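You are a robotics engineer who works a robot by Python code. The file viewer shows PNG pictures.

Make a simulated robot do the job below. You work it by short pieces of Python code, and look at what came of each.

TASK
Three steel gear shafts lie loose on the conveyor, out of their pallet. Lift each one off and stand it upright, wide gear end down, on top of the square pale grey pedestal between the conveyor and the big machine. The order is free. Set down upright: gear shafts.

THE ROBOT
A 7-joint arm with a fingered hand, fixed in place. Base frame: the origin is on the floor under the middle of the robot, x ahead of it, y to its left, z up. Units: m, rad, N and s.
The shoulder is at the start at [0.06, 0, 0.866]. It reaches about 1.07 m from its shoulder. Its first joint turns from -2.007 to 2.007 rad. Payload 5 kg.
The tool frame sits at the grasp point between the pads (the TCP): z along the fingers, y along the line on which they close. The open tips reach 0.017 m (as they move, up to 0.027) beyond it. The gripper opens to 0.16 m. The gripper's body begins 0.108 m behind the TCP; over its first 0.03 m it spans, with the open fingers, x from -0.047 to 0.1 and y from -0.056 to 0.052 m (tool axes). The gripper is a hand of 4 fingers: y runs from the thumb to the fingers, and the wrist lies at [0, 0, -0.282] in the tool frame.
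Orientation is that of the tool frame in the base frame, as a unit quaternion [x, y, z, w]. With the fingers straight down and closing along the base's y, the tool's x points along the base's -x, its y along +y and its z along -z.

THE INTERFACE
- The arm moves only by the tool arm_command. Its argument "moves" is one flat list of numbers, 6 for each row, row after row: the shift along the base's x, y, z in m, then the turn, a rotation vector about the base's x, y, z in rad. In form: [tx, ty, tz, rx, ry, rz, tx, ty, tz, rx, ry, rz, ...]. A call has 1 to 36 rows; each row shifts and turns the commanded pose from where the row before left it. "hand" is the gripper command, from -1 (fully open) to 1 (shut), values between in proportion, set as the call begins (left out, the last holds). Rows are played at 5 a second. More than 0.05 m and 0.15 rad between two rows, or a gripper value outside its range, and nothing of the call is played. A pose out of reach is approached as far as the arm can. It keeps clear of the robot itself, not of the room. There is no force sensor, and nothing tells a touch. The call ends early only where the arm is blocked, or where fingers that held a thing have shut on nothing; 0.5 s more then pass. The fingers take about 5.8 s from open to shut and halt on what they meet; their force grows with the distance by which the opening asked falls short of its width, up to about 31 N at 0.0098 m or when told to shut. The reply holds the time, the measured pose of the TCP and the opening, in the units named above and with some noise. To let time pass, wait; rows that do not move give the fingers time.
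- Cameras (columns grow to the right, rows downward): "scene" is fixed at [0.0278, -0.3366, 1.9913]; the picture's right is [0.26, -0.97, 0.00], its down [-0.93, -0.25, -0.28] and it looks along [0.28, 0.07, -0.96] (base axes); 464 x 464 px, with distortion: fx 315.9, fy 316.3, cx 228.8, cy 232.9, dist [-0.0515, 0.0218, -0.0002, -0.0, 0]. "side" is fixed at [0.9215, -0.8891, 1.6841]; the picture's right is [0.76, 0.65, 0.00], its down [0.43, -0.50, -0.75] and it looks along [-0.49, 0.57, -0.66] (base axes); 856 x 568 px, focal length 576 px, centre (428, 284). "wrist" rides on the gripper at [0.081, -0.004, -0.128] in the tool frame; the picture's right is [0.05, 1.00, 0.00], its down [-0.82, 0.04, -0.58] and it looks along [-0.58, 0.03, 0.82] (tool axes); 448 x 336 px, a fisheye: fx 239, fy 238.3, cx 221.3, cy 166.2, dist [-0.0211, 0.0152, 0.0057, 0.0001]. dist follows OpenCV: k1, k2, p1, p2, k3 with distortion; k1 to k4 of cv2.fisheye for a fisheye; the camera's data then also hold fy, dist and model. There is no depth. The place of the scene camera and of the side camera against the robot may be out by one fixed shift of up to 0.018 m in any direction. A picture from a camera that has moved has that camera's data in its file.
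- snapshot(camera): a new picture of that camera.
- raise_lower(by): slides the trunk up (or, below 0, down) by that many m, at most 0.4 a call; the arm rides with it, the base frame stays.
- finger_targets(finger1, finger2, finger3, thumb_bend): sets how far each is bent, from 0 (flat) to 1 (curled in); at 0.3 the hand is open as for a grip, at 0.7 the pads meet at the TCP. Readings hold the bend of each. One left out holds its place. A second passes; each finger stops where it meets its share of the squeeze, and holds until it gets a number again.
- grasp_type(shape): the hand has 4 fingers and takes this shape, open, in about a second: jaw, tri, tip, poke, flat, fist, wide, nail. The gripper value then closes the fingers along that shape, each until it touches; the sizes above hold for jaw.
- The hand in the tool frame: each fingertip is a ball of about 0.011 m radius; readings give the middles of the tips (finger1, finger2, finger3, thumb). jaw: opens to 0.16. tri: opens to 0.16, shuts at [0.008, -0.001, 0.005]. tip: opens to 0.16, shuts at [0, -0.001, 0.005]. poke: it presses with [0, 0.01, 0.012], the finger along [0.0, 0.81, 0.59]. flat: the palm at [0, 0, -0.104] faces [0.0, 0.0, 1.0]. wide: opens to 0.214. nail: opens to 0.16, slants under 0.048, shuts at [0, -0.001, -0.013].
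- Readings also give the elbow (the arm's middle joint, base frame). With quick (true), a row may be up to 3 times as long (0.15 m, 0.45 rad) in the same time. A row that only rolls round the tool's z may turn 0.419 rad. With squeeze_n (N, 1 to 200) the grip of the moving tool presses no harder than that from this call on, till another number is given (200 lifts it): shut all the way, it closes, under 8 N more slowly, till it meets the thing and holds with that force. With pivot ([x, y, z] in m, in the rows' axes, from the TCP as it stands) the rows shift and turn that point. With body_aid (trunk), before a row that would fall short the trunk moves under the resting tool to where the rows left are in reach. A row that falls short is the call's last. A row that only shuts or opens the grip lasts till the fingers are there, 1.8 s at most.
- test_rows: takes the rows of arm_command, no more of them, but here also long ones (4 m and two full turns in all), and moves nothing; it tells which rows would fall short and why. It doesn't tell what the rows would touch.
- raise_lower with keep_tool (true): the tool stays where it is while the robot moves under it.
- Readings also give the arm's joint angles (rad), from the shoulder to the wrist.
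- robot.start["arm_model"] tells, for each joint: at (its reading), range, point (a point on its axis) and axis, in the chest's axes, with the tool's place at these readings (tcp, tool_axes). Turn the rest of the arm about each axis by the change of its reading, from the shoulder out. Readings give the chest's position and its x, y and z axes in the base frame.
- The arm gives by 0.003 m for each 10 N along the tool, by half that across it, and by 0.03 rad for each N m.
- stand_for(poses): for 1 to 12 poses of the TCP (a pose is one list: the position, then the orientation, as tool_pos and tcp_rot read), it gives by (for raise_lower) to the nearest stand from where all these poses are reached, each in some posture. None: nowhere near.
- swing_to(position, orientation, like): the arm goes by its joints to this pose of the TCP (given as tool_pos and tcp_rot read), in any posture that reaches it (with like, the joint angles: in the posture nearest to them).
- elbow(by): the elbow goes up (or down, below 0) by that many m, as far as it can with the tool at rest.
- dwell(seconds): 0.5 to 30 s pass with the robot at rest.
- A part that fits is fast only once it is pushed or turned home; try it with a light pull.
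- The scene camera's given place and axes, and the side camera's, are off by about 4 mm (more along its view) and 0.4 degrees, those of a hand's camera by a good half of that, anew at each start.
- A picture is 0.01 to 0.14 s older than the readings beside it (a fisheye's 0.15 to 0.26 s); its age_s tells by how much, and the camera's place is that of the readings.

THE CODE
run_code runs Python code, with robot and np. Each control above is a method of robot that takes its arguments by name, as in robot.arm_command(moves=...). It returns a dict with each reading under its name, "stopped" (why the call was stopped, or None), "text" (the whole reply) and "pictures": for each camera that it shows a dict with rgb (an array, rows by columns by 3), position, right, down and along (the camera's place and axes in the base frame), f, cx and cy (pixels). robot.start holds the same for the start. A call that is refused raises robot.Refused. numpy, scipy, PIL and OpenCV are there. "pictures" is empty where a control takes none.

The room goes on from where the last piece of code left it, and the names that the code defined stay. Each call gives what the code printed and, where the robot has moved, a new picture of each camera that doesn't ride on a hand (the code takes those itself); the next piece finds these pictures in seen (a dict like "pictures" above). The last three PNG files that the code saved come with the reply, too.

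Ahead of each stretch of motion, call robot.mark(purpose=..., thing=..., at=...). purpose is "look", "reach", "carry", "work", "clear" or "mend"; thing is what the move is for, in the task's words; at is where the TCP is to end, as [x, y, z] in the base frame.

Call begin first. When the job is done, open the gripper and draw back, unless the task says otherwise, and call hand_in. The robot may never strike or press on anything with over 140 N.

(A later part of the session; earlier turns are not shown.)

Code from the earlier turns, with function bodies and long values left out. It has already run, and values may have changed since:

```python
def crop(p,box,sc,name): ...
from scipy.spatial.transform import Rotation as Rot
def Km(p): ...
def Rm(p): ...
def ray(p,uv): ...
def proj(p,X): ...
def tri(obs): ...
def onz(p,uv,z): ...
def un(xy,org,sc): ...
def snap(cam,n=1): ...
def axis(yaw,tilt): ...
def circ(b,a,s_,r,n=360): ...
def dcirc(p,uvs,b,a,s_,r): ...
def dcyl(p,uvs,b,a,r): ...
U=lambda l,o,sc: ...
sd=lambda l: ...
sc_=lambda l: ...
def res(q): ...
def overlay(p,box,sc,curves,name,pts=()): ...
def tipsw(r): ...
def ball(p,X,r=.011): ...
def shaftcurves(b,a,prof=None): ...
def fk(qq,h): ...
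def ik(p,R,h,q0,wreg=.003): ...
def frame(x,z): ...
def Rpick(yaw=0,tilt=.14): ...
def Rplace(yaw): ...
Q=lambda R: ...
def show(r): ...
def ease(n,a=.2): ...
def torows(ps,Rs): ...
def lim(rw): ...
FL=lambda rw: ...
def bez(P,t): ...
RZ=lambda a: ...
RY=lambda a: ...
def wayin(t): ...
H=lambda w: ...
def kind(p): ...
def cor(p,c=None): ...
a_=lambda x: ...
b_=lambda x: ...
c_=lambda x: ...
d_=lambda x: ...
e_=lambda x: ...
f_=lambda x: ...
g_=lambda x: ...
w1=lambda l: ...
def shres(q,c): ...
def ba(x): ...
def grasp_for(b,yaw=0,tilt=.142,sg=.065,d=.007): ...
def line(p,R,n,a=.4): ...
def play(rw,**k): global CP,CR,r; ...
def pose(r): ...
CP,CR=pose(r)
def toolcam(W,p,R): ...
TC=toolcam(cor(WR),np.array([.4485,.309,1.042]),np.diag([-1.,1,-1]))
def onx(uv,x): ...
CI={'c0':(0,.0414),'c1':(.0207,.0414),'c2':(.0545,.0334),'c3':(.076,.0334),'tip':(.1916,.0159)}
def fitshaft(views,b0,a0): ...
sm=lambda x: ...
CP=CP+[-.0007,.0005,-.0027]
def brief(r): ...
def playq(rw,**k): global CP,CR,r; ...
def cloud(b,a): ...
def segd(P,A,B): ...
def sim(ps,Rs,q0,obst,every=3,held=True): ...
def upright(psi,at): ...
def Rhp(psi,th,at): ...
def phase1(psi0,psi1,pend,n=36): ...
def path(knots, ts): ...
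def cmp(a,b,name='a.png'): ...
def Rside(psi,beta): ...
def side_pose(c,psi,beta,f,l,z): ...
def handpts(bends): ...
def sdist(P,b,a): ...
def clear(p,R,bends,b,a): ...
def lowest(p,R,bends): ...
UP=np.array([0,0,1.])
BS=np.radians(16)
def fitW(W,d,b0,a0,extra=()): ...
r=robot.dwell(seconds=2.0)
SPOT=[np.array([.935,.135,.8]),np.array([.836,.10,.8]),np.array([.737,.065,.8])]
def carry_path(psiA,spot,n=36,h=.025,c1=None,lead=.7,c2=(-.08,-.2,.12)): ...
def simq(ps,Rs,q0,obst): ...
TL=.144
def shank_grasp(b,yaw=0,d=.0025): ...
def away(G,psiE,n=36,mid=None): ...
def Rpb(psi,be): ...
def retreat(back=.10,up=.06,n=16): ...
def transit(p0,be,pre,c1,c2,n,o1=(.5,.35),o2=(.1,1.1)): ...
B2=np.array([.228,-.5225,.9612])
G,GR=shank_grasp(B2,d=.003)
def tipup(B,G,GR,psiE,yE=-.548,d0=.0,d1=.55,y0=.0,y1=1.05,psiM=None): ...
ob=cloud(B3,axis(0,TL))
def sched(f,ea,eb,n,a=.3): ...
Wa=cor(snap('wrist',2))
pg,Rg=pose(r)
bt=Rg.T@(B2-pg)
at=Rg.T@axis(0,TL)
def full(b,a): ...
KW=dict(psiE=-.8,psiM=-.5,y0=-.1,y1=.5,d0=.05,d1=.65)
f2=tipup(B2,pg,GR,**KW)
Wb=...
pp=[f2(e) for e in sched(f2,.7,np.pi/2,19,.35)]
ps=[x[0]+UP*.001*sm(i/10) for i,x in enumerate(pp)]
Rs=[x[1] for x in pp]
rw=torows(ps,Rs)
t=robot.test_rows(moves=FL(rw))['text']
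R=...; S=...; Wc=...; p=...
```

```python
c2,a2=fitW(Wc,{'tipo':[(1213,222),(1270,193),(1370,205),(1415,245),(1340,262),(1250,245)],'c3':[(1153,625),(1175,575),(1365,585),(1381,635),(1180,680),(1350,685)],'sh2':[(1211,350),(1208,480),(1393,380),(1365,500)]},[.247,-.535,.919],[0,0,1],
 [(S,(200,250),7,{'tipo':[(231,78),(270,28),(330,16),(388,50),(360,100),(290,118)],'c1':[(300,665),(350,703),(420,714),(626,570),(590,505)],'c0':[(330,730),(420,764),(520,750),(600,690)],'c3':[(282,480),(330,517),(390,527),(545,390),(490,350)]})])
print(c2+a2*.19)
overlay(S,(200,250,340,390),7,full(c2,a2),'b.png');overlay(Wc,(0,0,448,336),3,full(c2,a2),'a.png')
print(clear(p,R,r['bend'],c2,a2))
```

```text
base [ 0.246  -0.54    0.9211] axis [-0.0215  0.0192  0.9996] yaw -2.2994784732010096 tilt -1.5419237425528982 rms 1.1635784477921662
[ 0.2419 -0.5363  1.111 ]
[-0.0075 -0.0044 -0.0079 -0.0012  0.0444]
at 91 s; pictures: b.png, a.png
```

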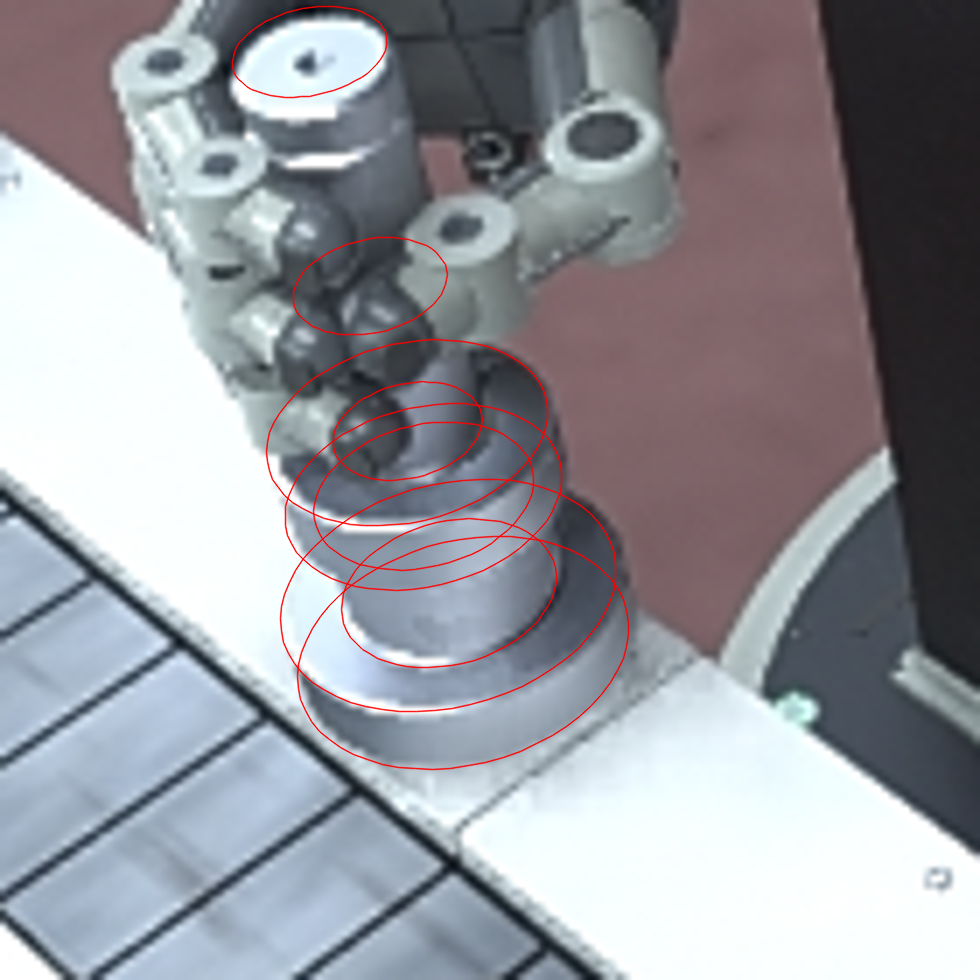

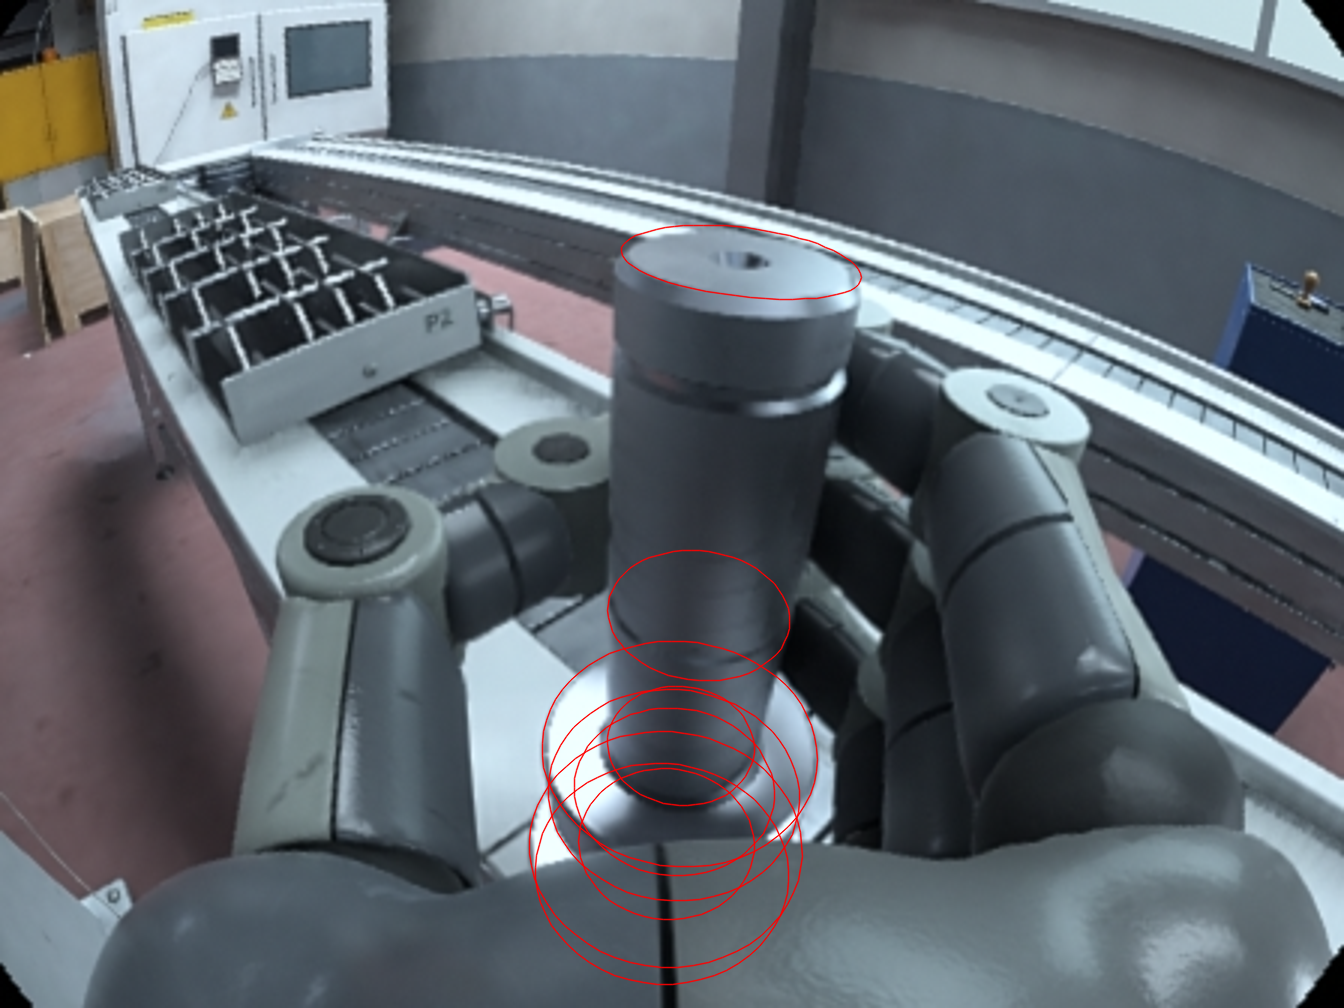

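```python
c2=np.array([.2462,-.5388,.919])
def regrasp(c,psiA,psiB,bend,n=26):
    d=RZ(psiA).T@(CP-c);be=-np.arcsin(CR[2,2])
    V=[[psiA+(psiB-psiA)*sm((i-3)/(n-3)),be+(BS-be)*sm((i-3)/(n-5)),d[0]+(-.001-d[0])*sm((i-4)/(n-8)),d[1]+(-.001-d[1])*sm((i-2)/12),CP[2]+(.961-CP[2])*sm((i-(n-16))/16)] for i in range(n+1)]
    ps,Rs=map(list,zip(*[side_pose(c,*v) for v in V]));ps[0]=CP;Rs[0]=CR
    cl=np.array([clear(ps[i],Rs[i],np.maximum(np.array(bend)-.069*.2*max(i-2,0),.445),c,UP) for i in range(n+1)]);print(cl.min(1).round(3))
    return ps,Rs,cl.min(1)
ps,Rs,cl=regrasp(c2,-.8,-.85,r['bend'],27)
rw=torows(ps,Rs);t=robot.test_rows(moves=FL(rw))['text'];print(lim(rw),t);Qs,c=simq(ps,Rs,r['joint angles'],ob)
if t.startswith('every') and cl[8:].min()>.004 and c[:3].min()>.03:
    robot.mark(purpose="reach",thing="second gear shaft",at=FL(ps[-1]))
    playq(rw,hand=H(.102))
    robot.snapshot(camera='wrist');W=cor(snap('wrist',2));S=cor(snap('side',2))
    overlay(W,(0,0,448,336),3,shaftcurves(c2,UP)+[ball(W,X) for X in tipsw(r)],'a.png')
    overlay(S,(200,240,340,380),7,shaftcurves(c2,UP)+[ball(S,X) for X in tipsw(r)],'b.png')
```

```text
[-0.013 -0.013 -0.013 -0.011 -0.008 -0.005 -0.003 -0.002 -0.     0.001
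  0.003  0.005  0.007  0.009  0.009  0.005  0.003  0.004  0.007  0.01
  0.013  0.016  0.013  0.01   0.01   0.01   0.01   0.01 ]
(27, np.float64(0.0086), np.float64(0.0192)) every row is in reach
fingertips at the last pose, as now bent (base frame): [[0.248, -0.551, 0.989], [0.239, -0.55, 0.96], [0.237, -0.539, 0.931], [0.248, -0.535, 0.961]]
qmin [ 1.58  0.58  0.02  2.38  1.83  1.48 -2.1 ] qmax [ 1.64  0.71  0.1   2.42  2.    1.77 -1.93] dq 0.028 clear [ 0.134  0.122  0.147 -0.   ]
at 91 s; pictures: scene, side
```

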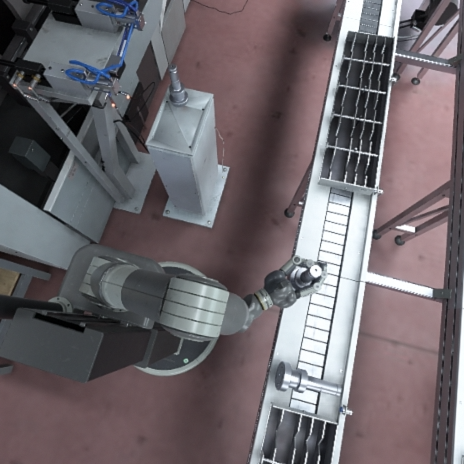

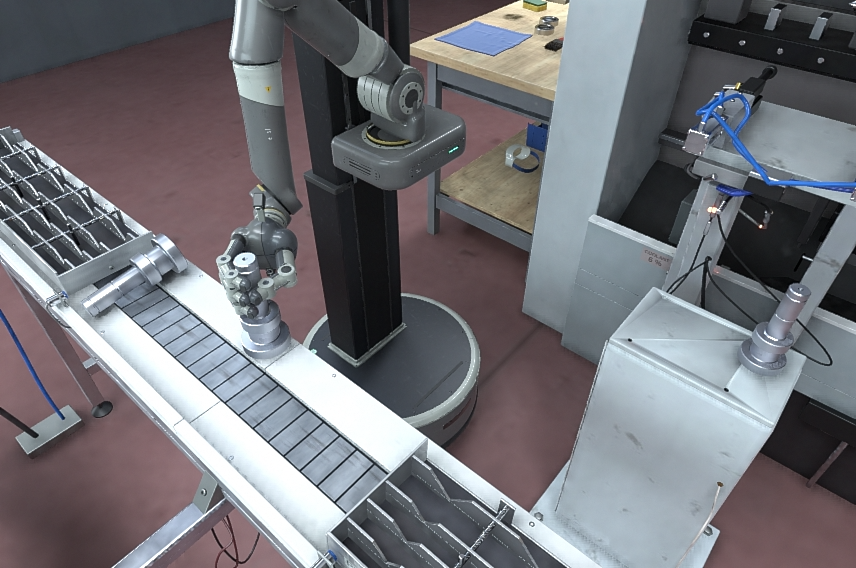

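```python
def regrasp(c,psiA,psiB,bend,n=26,w=7):
    d=RZ(psiA).T@(pose(r)[0]-c);be=-np.arcsin(CR[2,2]);off=CP-pose(r)[0];off[2]=0
    V=[[psiA+(psiB-psiA)*sm((i-3)/(n-3)),be+(BS-be)*sm((i-w)/(n-w-1)),d[0]+(-.001-d[0])*sm((i-w)/(n-w-3)),d[1]+(-.001-d[1])*sm((i-2)/10),CP[2]+(.961-CP[2])*sm((i-(n-15))/15)] for i in range(n+1)]
    ps,Rs=map(list,zip(*[side_pose(c,*v) for v in V]));ps=[p_+off*(1-sm(i/3)) for i,p_ in enumerate(ps)];Rs[0]=CR
    cl=np.array([clear(ps[i],Rs[i],np.maximum(np.array(bend)-.069*.2*max(i-2,0),.445),c,UP) for i in range(n+1)]);print(cl.min(1).round(3))
    return ps,Rs,cl.min(1)
ps,Rs,cl=regrasp(c2,-.8,-.85,r['bend'],28)
rw=torows(ps,Rs);t=robot.test_rows(moves=FL(rw))['text'];print(lim(rw),t);Qs,c=simq(ps,Rs,r['joint angles'],ob)
if t.startswith('every') and cl[9:].min()>.003 and c[:3].min()>.03:
    robot.mark(purpose="reach",thing="second gear shaft",at=FL(ps[-1]))
    playq(rw,hand=H(.102))
    robot.snapshot(camera='wrist');W=cor(snap('wrist',2));S=cor(snap('side',2))
    overlay(W,(0,0,448,336),3,shaftcurves(c2,UP)+[ball(W,X) for X in tipsw(r)],'a.png')
    overlay(S,(200,240,340,380),7,shaftcurves(c2,UP)+[ball(S,X) for X in tipsw(r)],'b.png')
```

```text
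[-0.013 -0.012 -0.009 -0.006 -0.005 -0.003 -0.001  0.001  0.003  0.004
  0.006  0.007  0.009  0.012  0.014  0.015  0.012  0.009  0.008  0.01
  0.012  0.015  0.018  0.014  0.011  0.01   0.01   0.01   0.01 ]
(28, np.float64(0.0093), np.float64(0.0211)) every row is in reach
fingertips at the last pose, as now bent (base frame): [[0.248, -0.551, 0.988], [0.239, -0.55, 0.959], [0.237, -0.539, 0.931], [0.248, -0.535, 0.961]]
qmin [ 1.58  0.6   0.02  2.36  1.83  1.49 -2.1 ] qmax [ 1.64  0.71  0.1   2.42  2.    1.77 -1.96] dq 0.026 clear [ 0.134  0.122  0.142 -0.   ]
96.6 None err [-0.0011 -0.0018 -0.0001] [-0.0024 -0.004  -0.0022] y [ 0.0611  0.0613  0.0609 -0.0638] z [0.0067 0.0065 0.0059 0.0043] [0.45, 0.45, 0.45, 0.45]
at 97 s; pictures: scene, side, a.png, b.png
```

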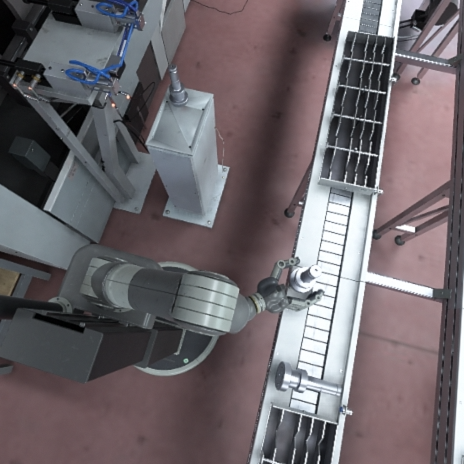

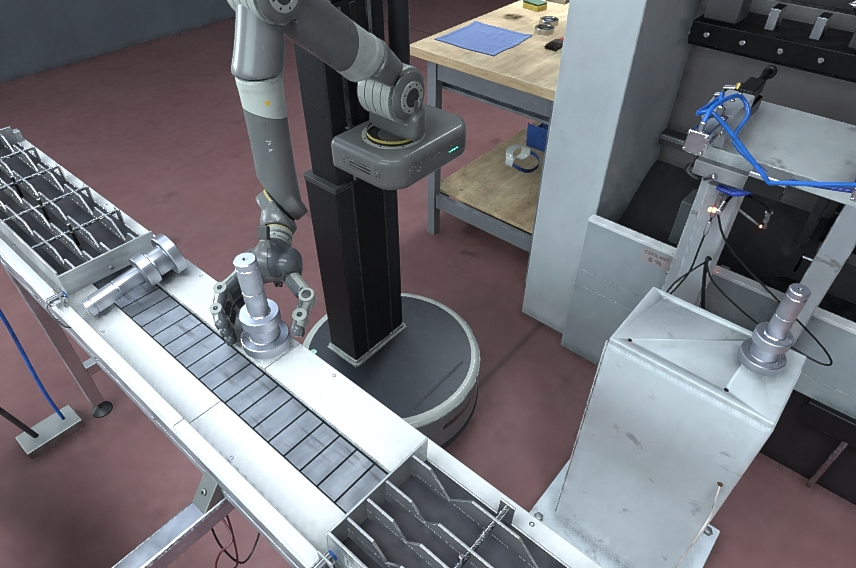

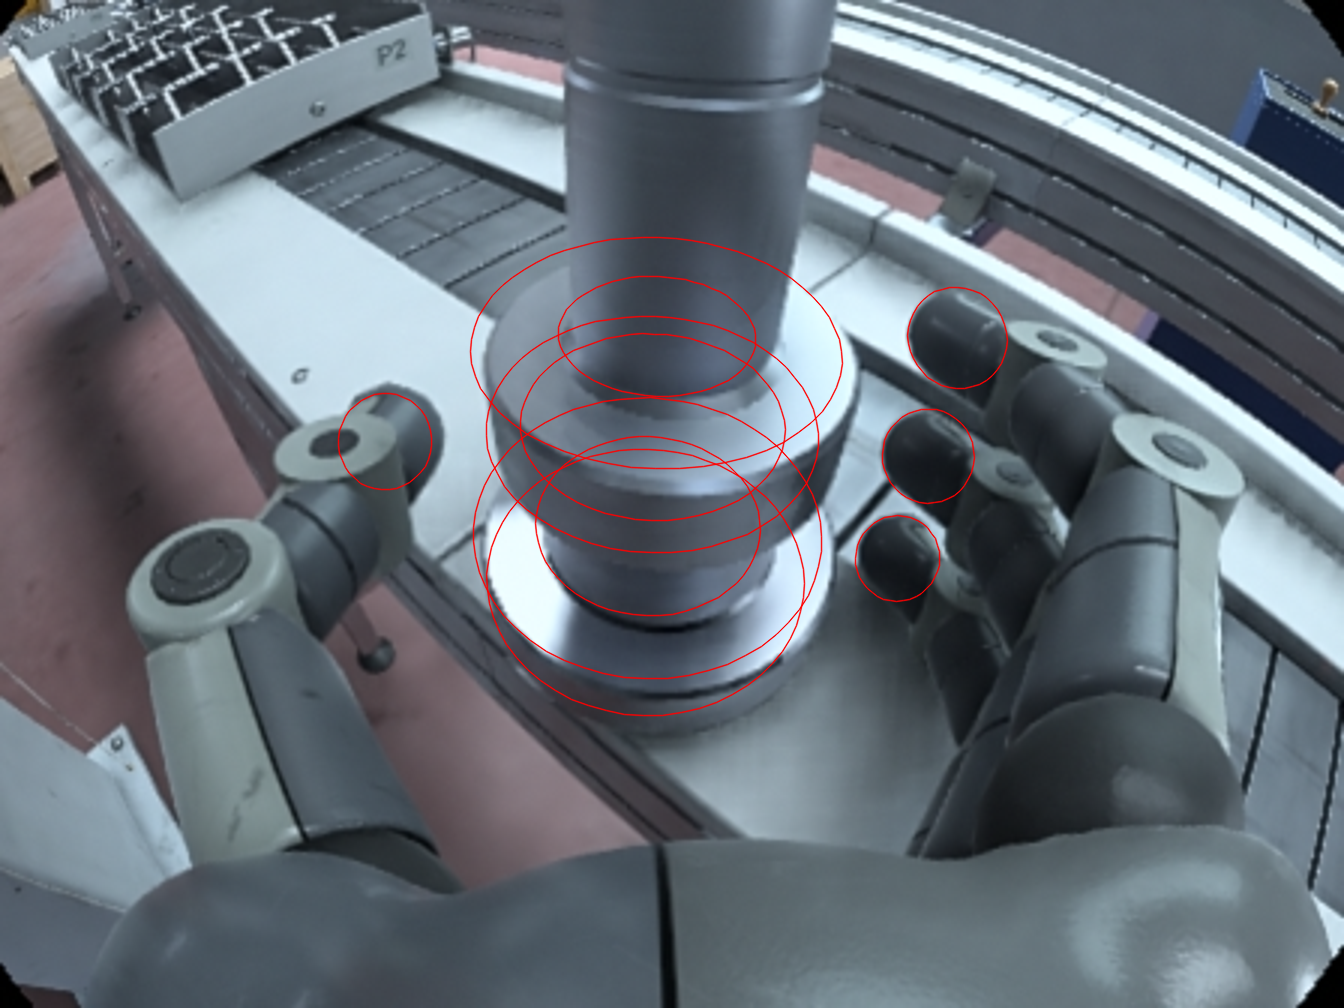

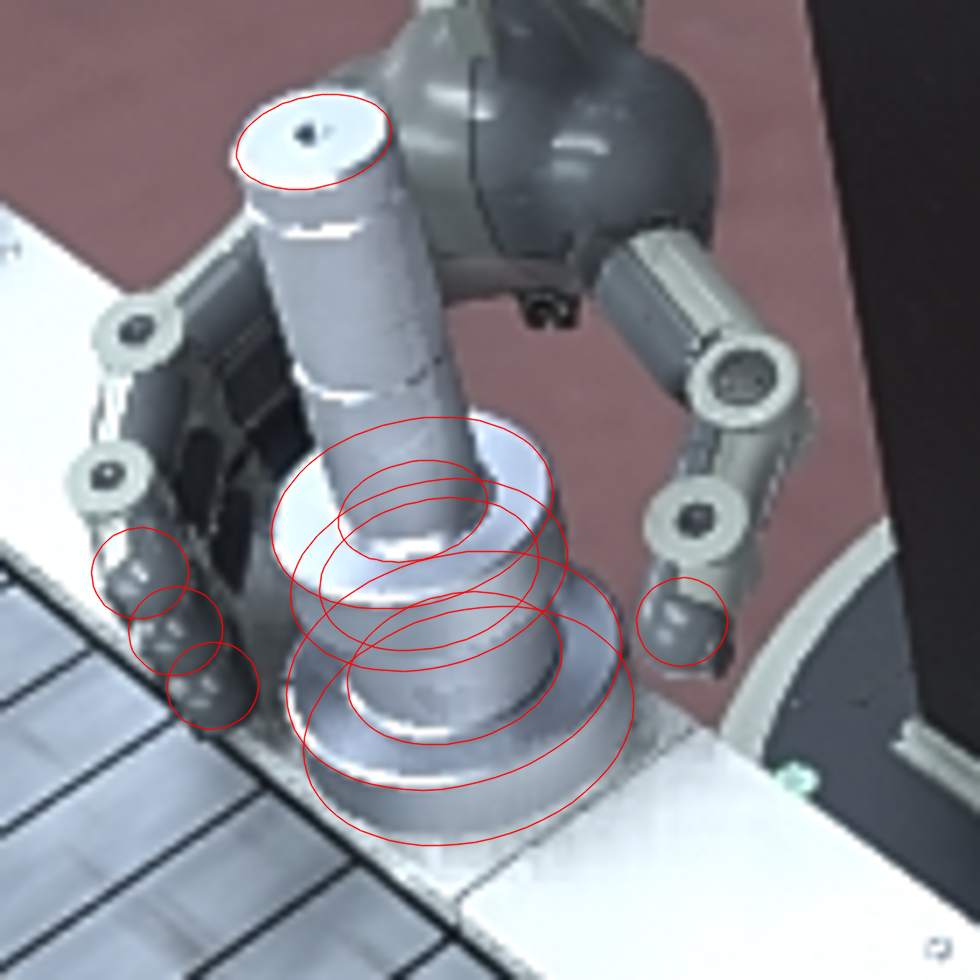

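```python
hd=RZ(-.85)
dd=hd@[-.0025,-.0005,.0003];c2=c2+hd@[-.003,-.002,0]
playq([[*(dd/3),0,0,0]]*3+[[0]*6]*10,hand=1)
ref=snap('wrist')['rgb'];pg,Rg=pose(r);bt=Rg.T@(c2-pg);at=Rg.T@UP;print(bt,at)
y=np.array(r['fingertips'])[:,1]
if r['stopped'] is None and y[1]-y[3]<.072:
    robot.mark(purpose="carry",thing="second gear shaft",at=FL(SPOT[1]+[0,0,.046]))
    playq([[0,0,z,0,0,0] for z in(.001,.002,.002,.002,.002,.003,.003,.003,.002)])
robot.snapshot(camera='wrist');W=cor(snap('wrist',2));cmp(ref,W['rgb'])
p,R=pose(r);S=cor(snap('side',2))
overlay(S,(200,220,340,370),7,shaftcurves(p+R@bt,R@at),'b.png')
```

```text
101.8 None err [ 0.0012 -0.0032 -0.0007] [ 0.0002 -0.0021 -0.0009] y [ 0.0368  0.0314  0.0507 -0.0361] z [0.0065 0.0059 0.0064 0.0044] [0.57, 0.59, 0.51, 0.58]
[-0.0408 -0.0006  0.0088] [ 0.9616 -0.0017 -0.2744]
103.9 None err [ 0.0004 -0.0017 -0.0063] [-0.0042 -0.005  -0.0002] y [ 0.0319  0.033   0.0488 -0.0329] z [0.0057 0.0051 0.0061 0.0028] [0.6, 0.59, 0.51, 0.59]
at 104 s; pictures: scene, side, a.png, b.png
```

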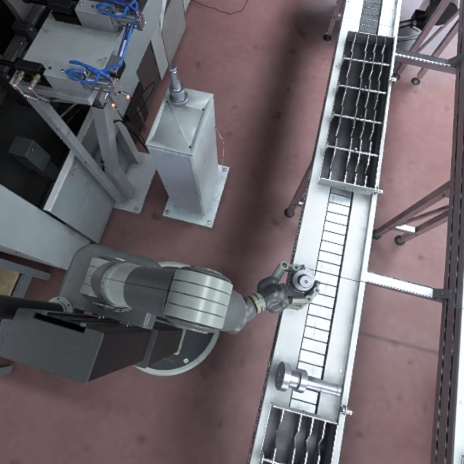

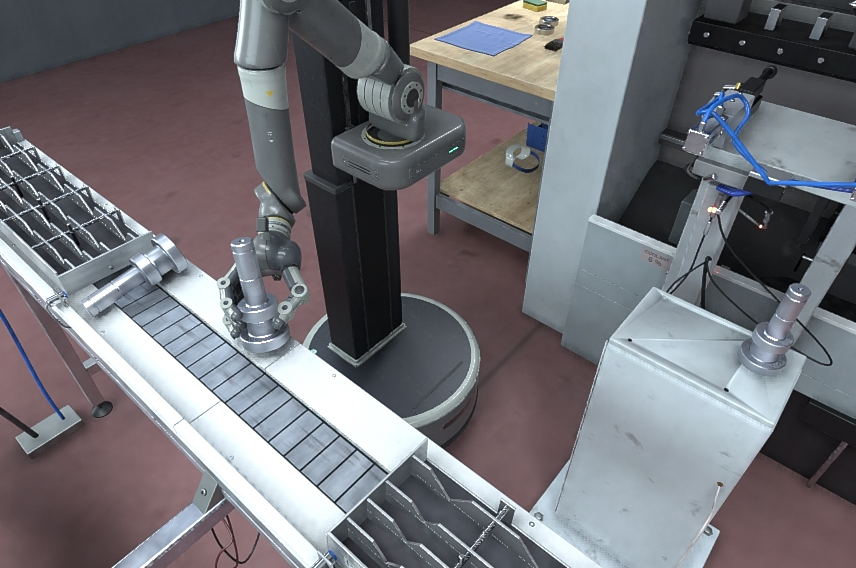

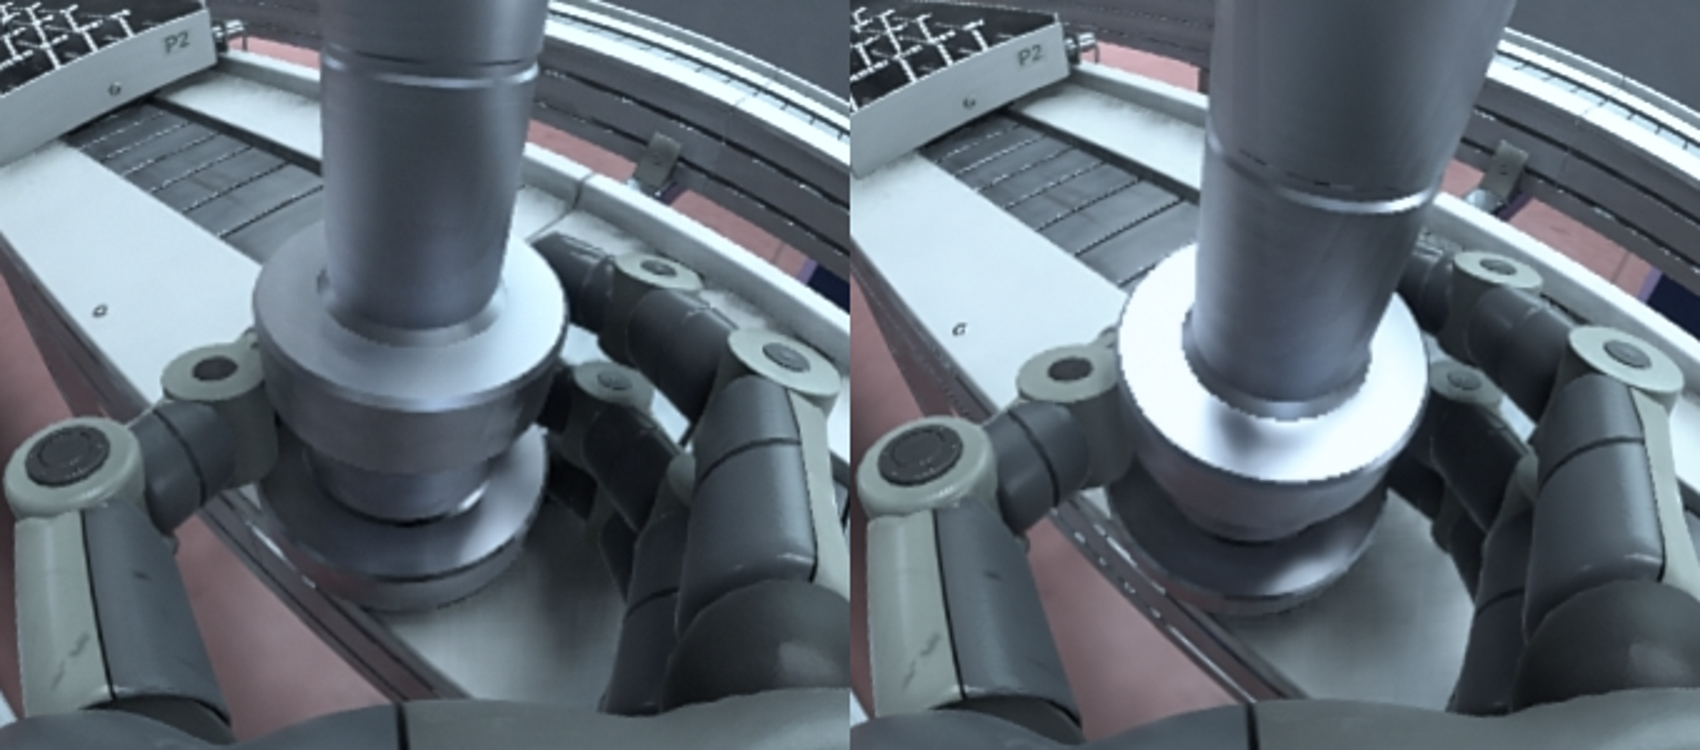

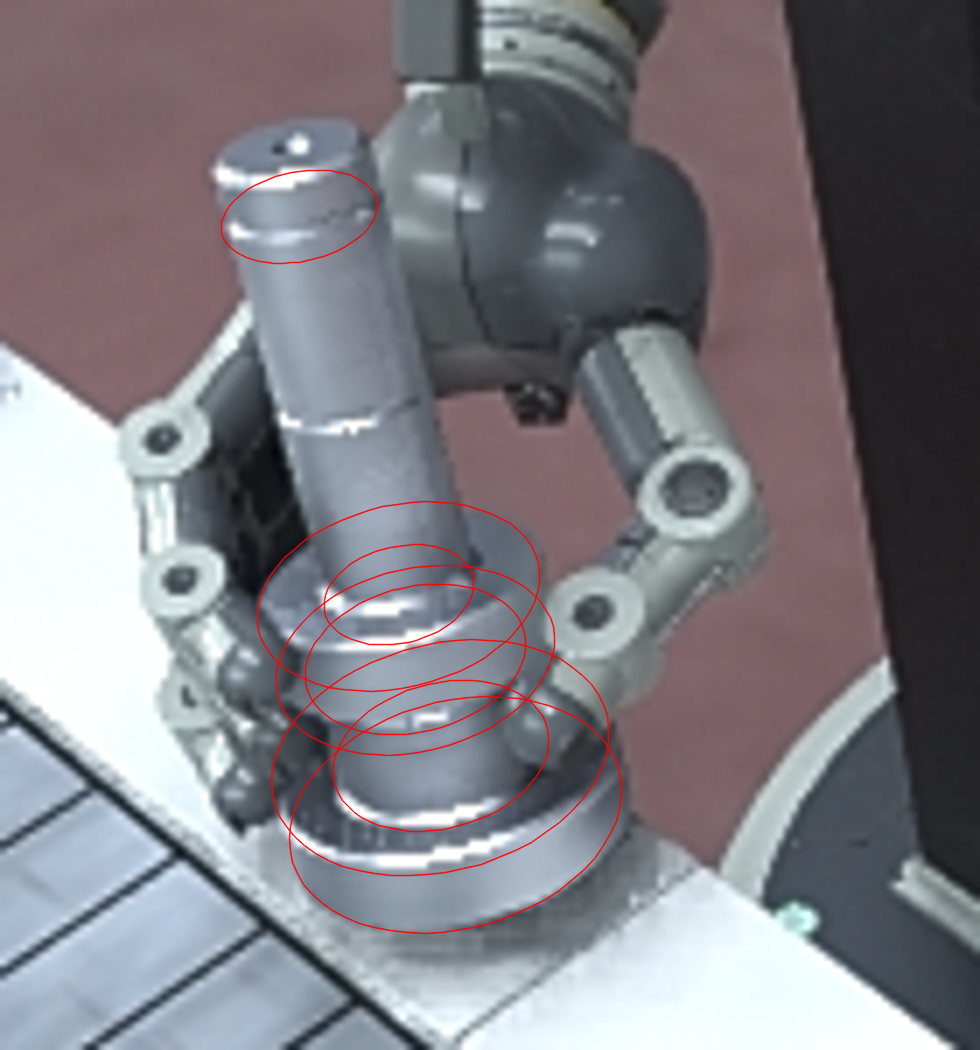

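```python
CI['gr']=(.1255,.0175)
b6,a6=fitW(W,{'c3':[(1119,345),(1143,280),(1150,432),(1210,470),(1280,483),(1365,462),(1420,405),(1428,355),(1410,305)],'c2':[(1160,485),(1205,522),(1260,537),(1325,518)],'c1':[(1122,525),(1180,585),(1245,599),(1320,576),(1382,500)],'c0':[(1190,603),(1245,616)],'sh':[(1204,170),(1196,290),(1427,215),(1382,330)],'sh2':[(1215,20),(1505,20)]},p+R@bt,R@at,
 [(S,(200,220),7,{'tipo':[(213,172),(250,130),(310,118),(365,138),(335,172),(270,189)],'c1':[(283,810),(330,853),(410,864),(510,842),(590,795)],'c0':[(335,905),(420,923),(530,900),(615,838)]})])
print('tool',R.T@(b6-p),R.T@a6,'neck',R.T@(b6+a6*.043-p),'clear',clear(p,R,r['bend'],b6,a6),'low',cloud(b6,a6)[:,2].min())
overlay(S,(200,220,340,370),7,shaftcurves(b6,a6),'b.png');overlay(W,(120,0,330,260),4,shaftcurves(b6,a6)+[circ(b6,a6,.1255,.0177,60)],'c.png')
```

```text
base [ 0.2445 -0.5376  0.9309] axis [-0.1633  0.0687  0.9842] yaw -1.9689318310487112 tilt -1.392715013967914 rms 1.5863725340257475
tool [-0.0425 -0.0018  0.0118] [ 0.9049  0.0764 -0.4187] neck [-0.0036  0.0015 -0.0062] clear [-0.0081 -0.0043 -0.0037 -0.0047  0.0486] low 0.9236307144417847
at 104 s; pictures: b.png, c.png
```

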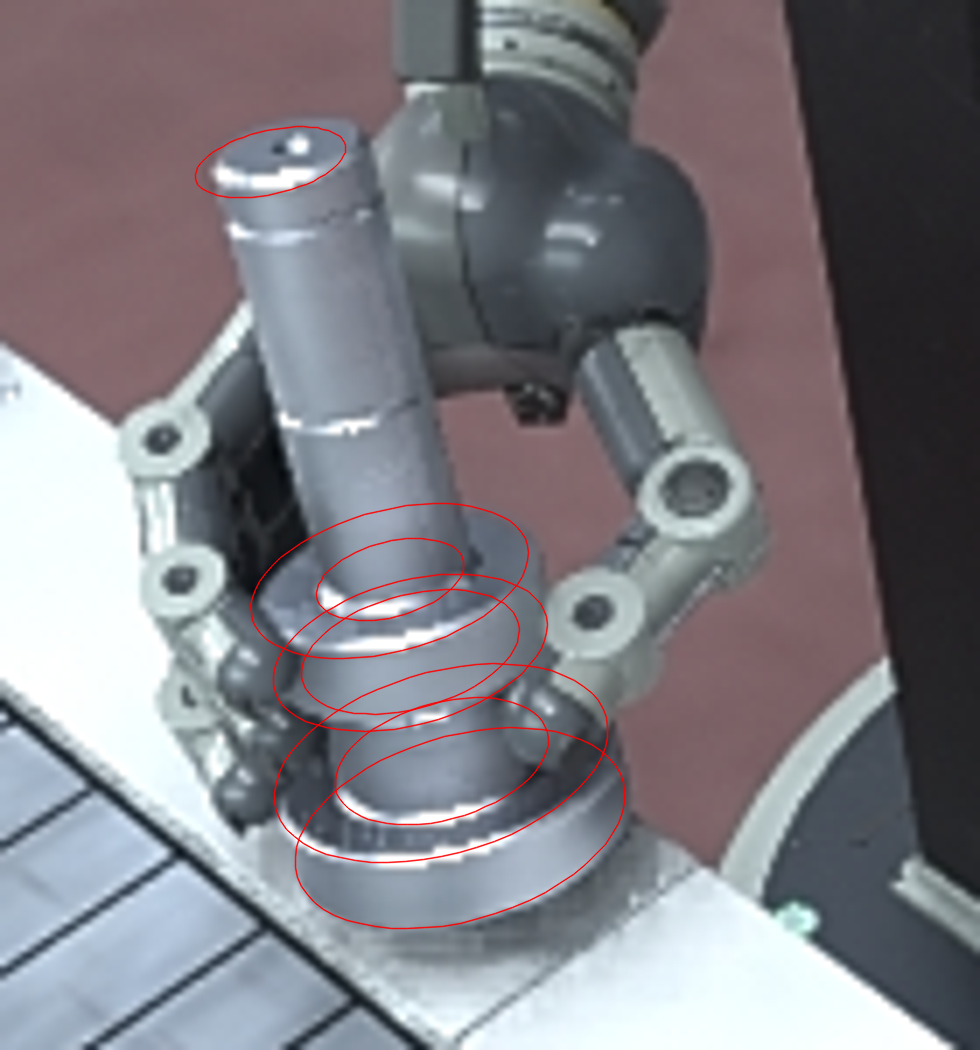

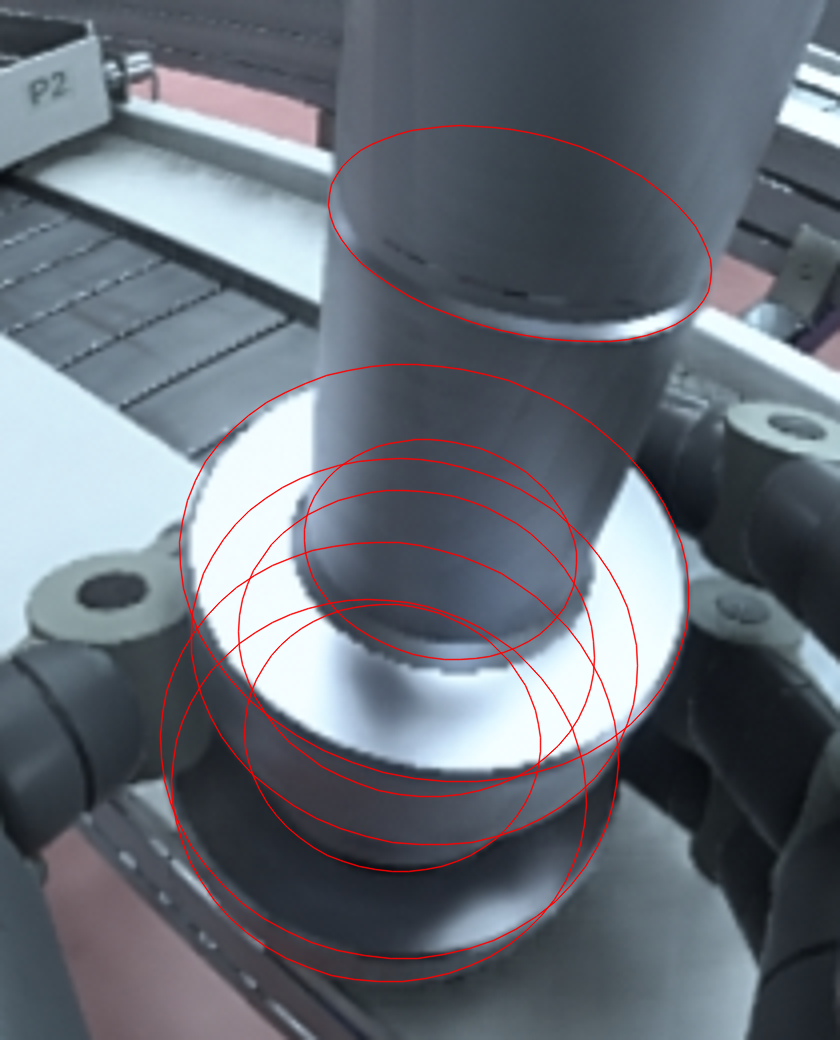

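```python
bt=R.T@(b6-p);at=R.T@a6;at=at+[0,-.008,-.008];at/=np.linalg.norm(at);Wprev=W
Rn=upright(-.72,at);rv=Rot.from_matrix(Rn@CR.T).as_rotvec();n=13
ps=[CP+np.array([.09,-.008,0])*sm((i-2)/(n-2))+UP*.008*sm(i/7) for i in range(n+1)];Rs=[Rot.from_rotvec(rv*sm(i/9)).as_matrix()@CR for i in range(n+1)]
rw=torows(ps,Rs);Qs,c=simq(ps,Rs,r['joint angles'],ob)
playq(rw)
robot.snapshot(camera='wrist');W=cor(snap('wrist',2));cmp(Wprev['rgb'],W['rgb'])
p,R=pose(r);S=cor(snap('side',2));print(p+R@bt)
overlay(S,(225,245,365,395),7,shaftcurves(p+R@bt,R@at),'b.png')
```

```text
qmin [ 1.38  0.54 -0.02  2.3   1.96  1.05 -1.95] qmax [ 1.56  0.65  0.03  2.42  2.11  1.46 -1.72] dq 0.06 clear [ 0.137  0.126  0.155 -0.   ]
106.6 stopped in row 10: the held thing left the tool; the commanded pose is now the measured one err [-0.0288 -0.0017  0.0039] [-0.0041 -0.012   0.0064] y [ 0.0007  0.0142  0.0152 -0.0016] z [ 0.0005  0.0071  0.0017 -0.0016] [0.74, 0.68, 0.7, 0.75]
[ 0.2979 -0.5433  0.9496]
at 107 s; pictures: scene, side, a.png, b.png
```

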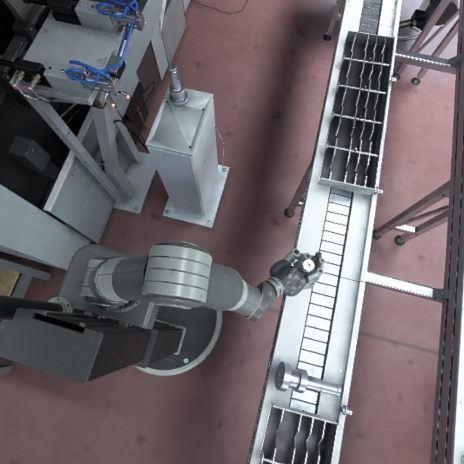

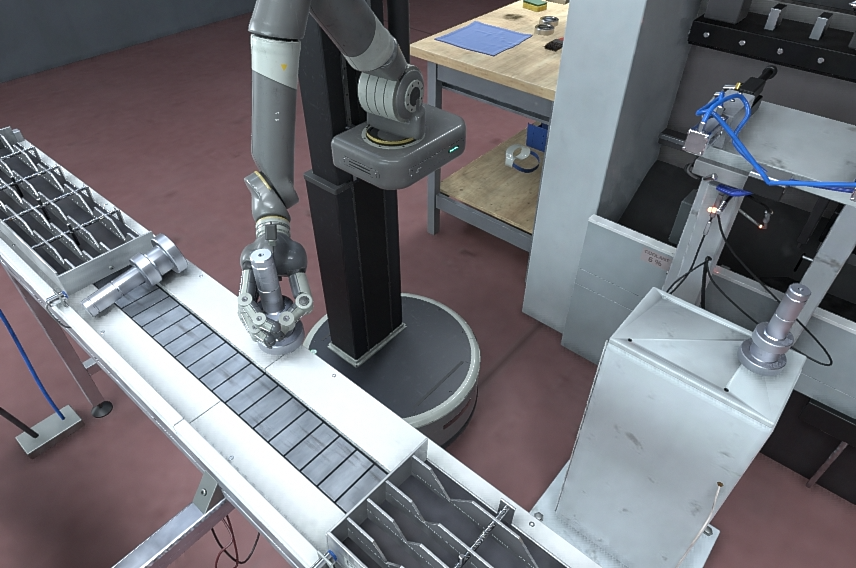

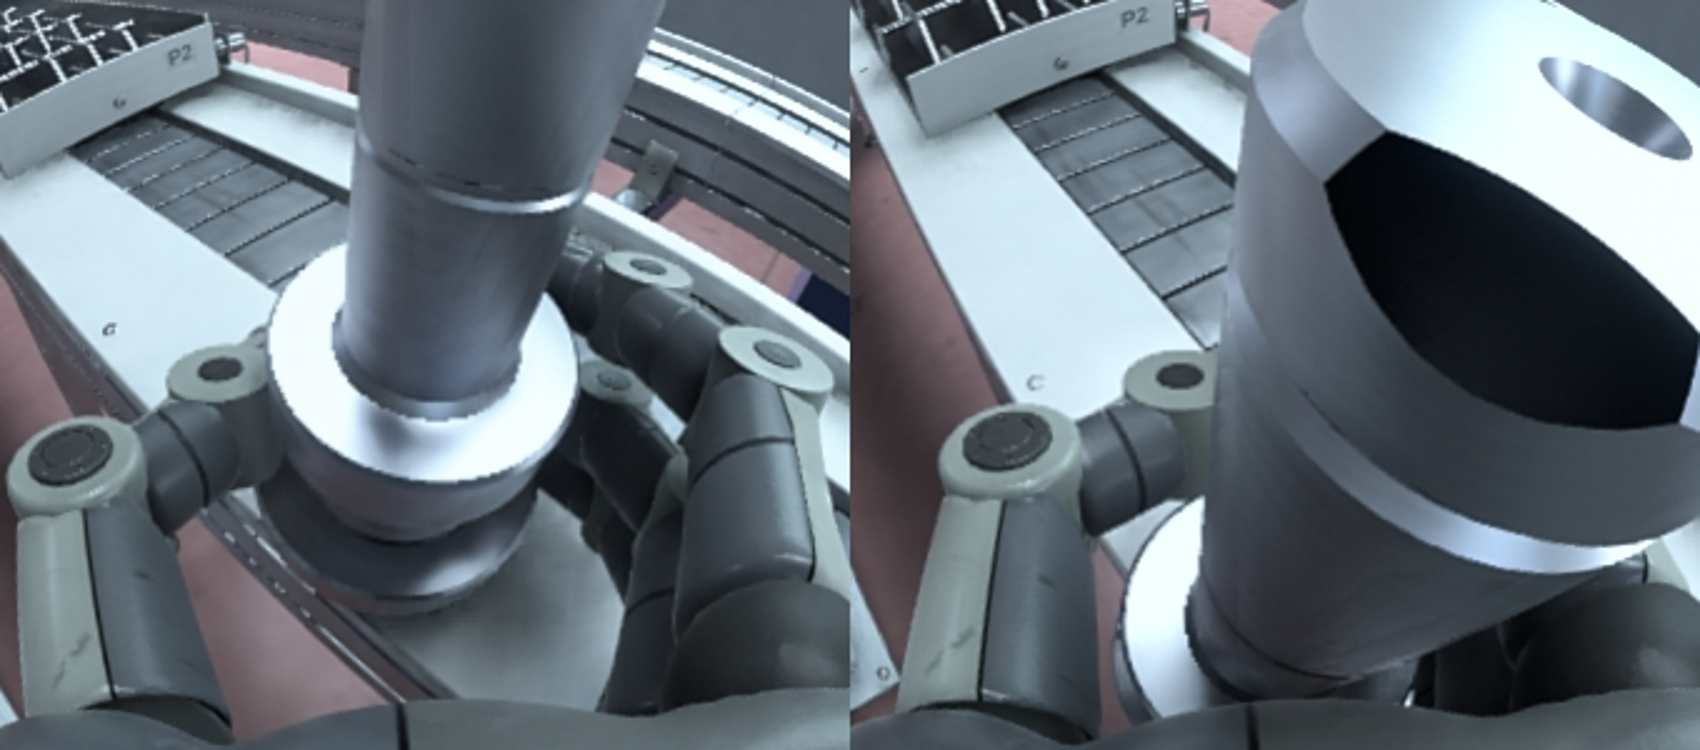

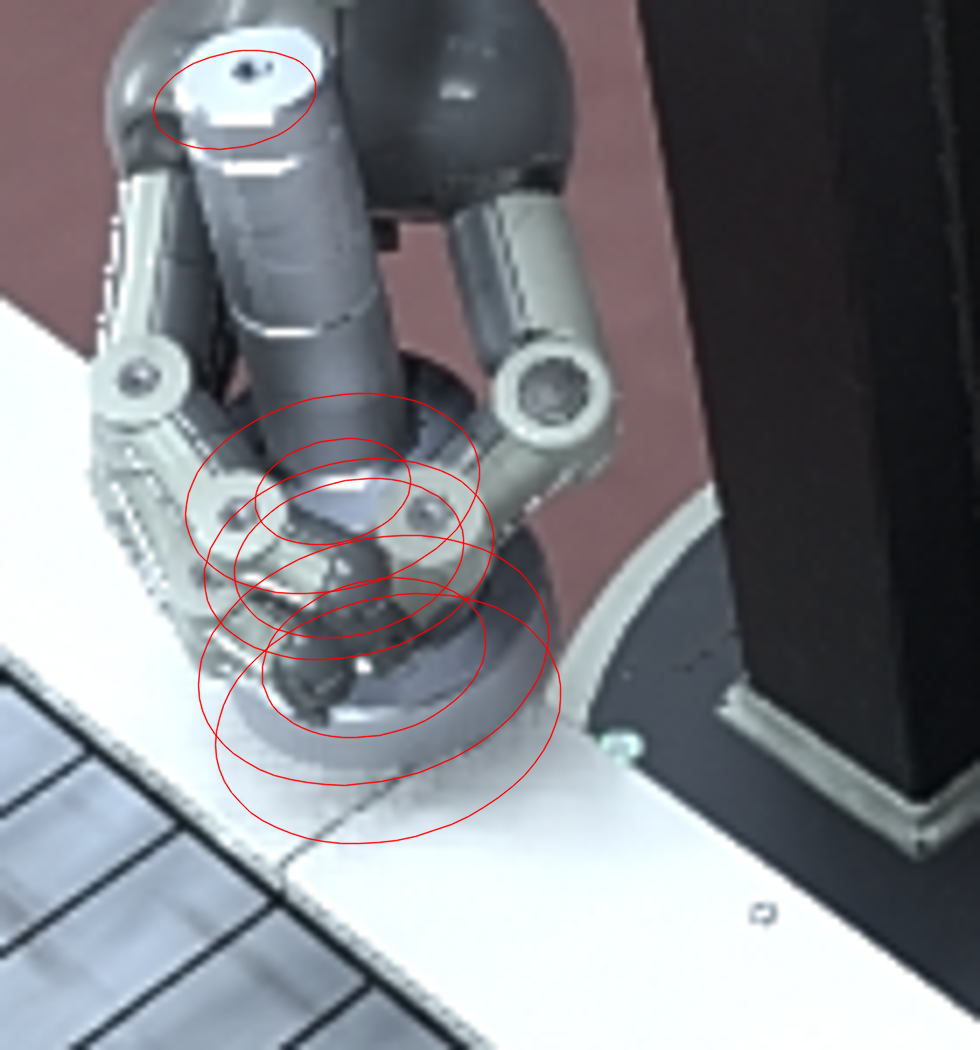

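```python
show(r)
C=cor(snap('scene',3));S=cor(snap('side',3));W=cor(snap('wrist',3))
c2,a2=fitW(W,{'c3':[(1122,625),(1135,560),(1185,505),(1140,690)],'sh':[(1203,520),(1215,380)]},[.262,-.522,.919],[0,0,1],
 [(S,(225,245),7,{'tipo':[(172,92),(200,42),(270,26),(327,52),(300,100),(235,124)],'c1':[(350,716),(430,705),(510,660),(553,595),(525,535)],'c0':[(250,735),(340,768),(450,752),(530,700)],'c3':[(405,352),(455,372),(478,410),(228,405)],'sh2':[(200,200),(235,330),(350,170),(390,330)]})])
print(c2+a2*.19, onz(S,un((250,69),(225,245),7),1.1106))
Rw=Rm(W).T@Rm(TC);pw=W['position']-Rw@TC['position'];print('tool now',pw,p)
print('tool',R.T@(c2-p),R.T@(c2+a2*.19-p),clear(p,R,r['bend'],c2,a2))
overlay(S,(225,225,365,375),7,shaftcurves(c2,a2),'b.png');overlay(W,(0,0,448,336),3,shaftcurves(c2,a2),'a.png');overlay(C,(265,235,345,305),12,shaftcurves(c2,a2),'c.png')
```

```text
{'stopped': 'stopped in row 10: the held thing left the tool; the commanded pose is now the measured one', 'time': 106.6, 'tool_pos': [0.304, -0.5469, 0.9932], 'tcp_rot': [0.798, -0.265, 0.5, 0.206], 'grip_width': 0.0059, 'bend': [0.74, 0.68, 0.7, 0.75], 'fingertips': [[0.0303, 0.0007, 0.0005], [-0.0005, 0.0142, 0.0071], [-0.0301, 0.0152, 0.0017], [-0.0005, -0.0016, -0.0016]], 'joint angles': [1.447, 0.545, 0.009, 2.311, 1.998, 1.098, -1.707], 'elbow': [0.0885, -0.2311, 1.4718], "joints allow a turn about the tool's z of": [4.887, -1.396], 'trunk travel left (down, up)': [-0.775, 0.215], 'chest position': [-0.0003, 0.0002, 1.1663], 'stopped in row 10': 'the held thing left the tool; the commanded pose is now the measured one'}
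base [ 0.2543 -0.5157  0.9176] axis [-0.0157  0.0096  0.9998] yaw -2.1212734514067204 tilt -1.5524314876015197 rms 0.8519625327495308
[ 0.2514 -0.5138  1.1076] [ 0.2538 -0.514   1.1106]
tool now [ 0.3039 -0.5493  0.9953] [ 0.304  -0.5469  0.9932]
tool [-0.0932  0.0022 -0.0214] [ 0.0777  0.0148 -0.1034] [-0.0044  0.0029 -0.0108  0.0061 -0.0048]
at 107 s; pictures: b.png, a.png, c.png
```

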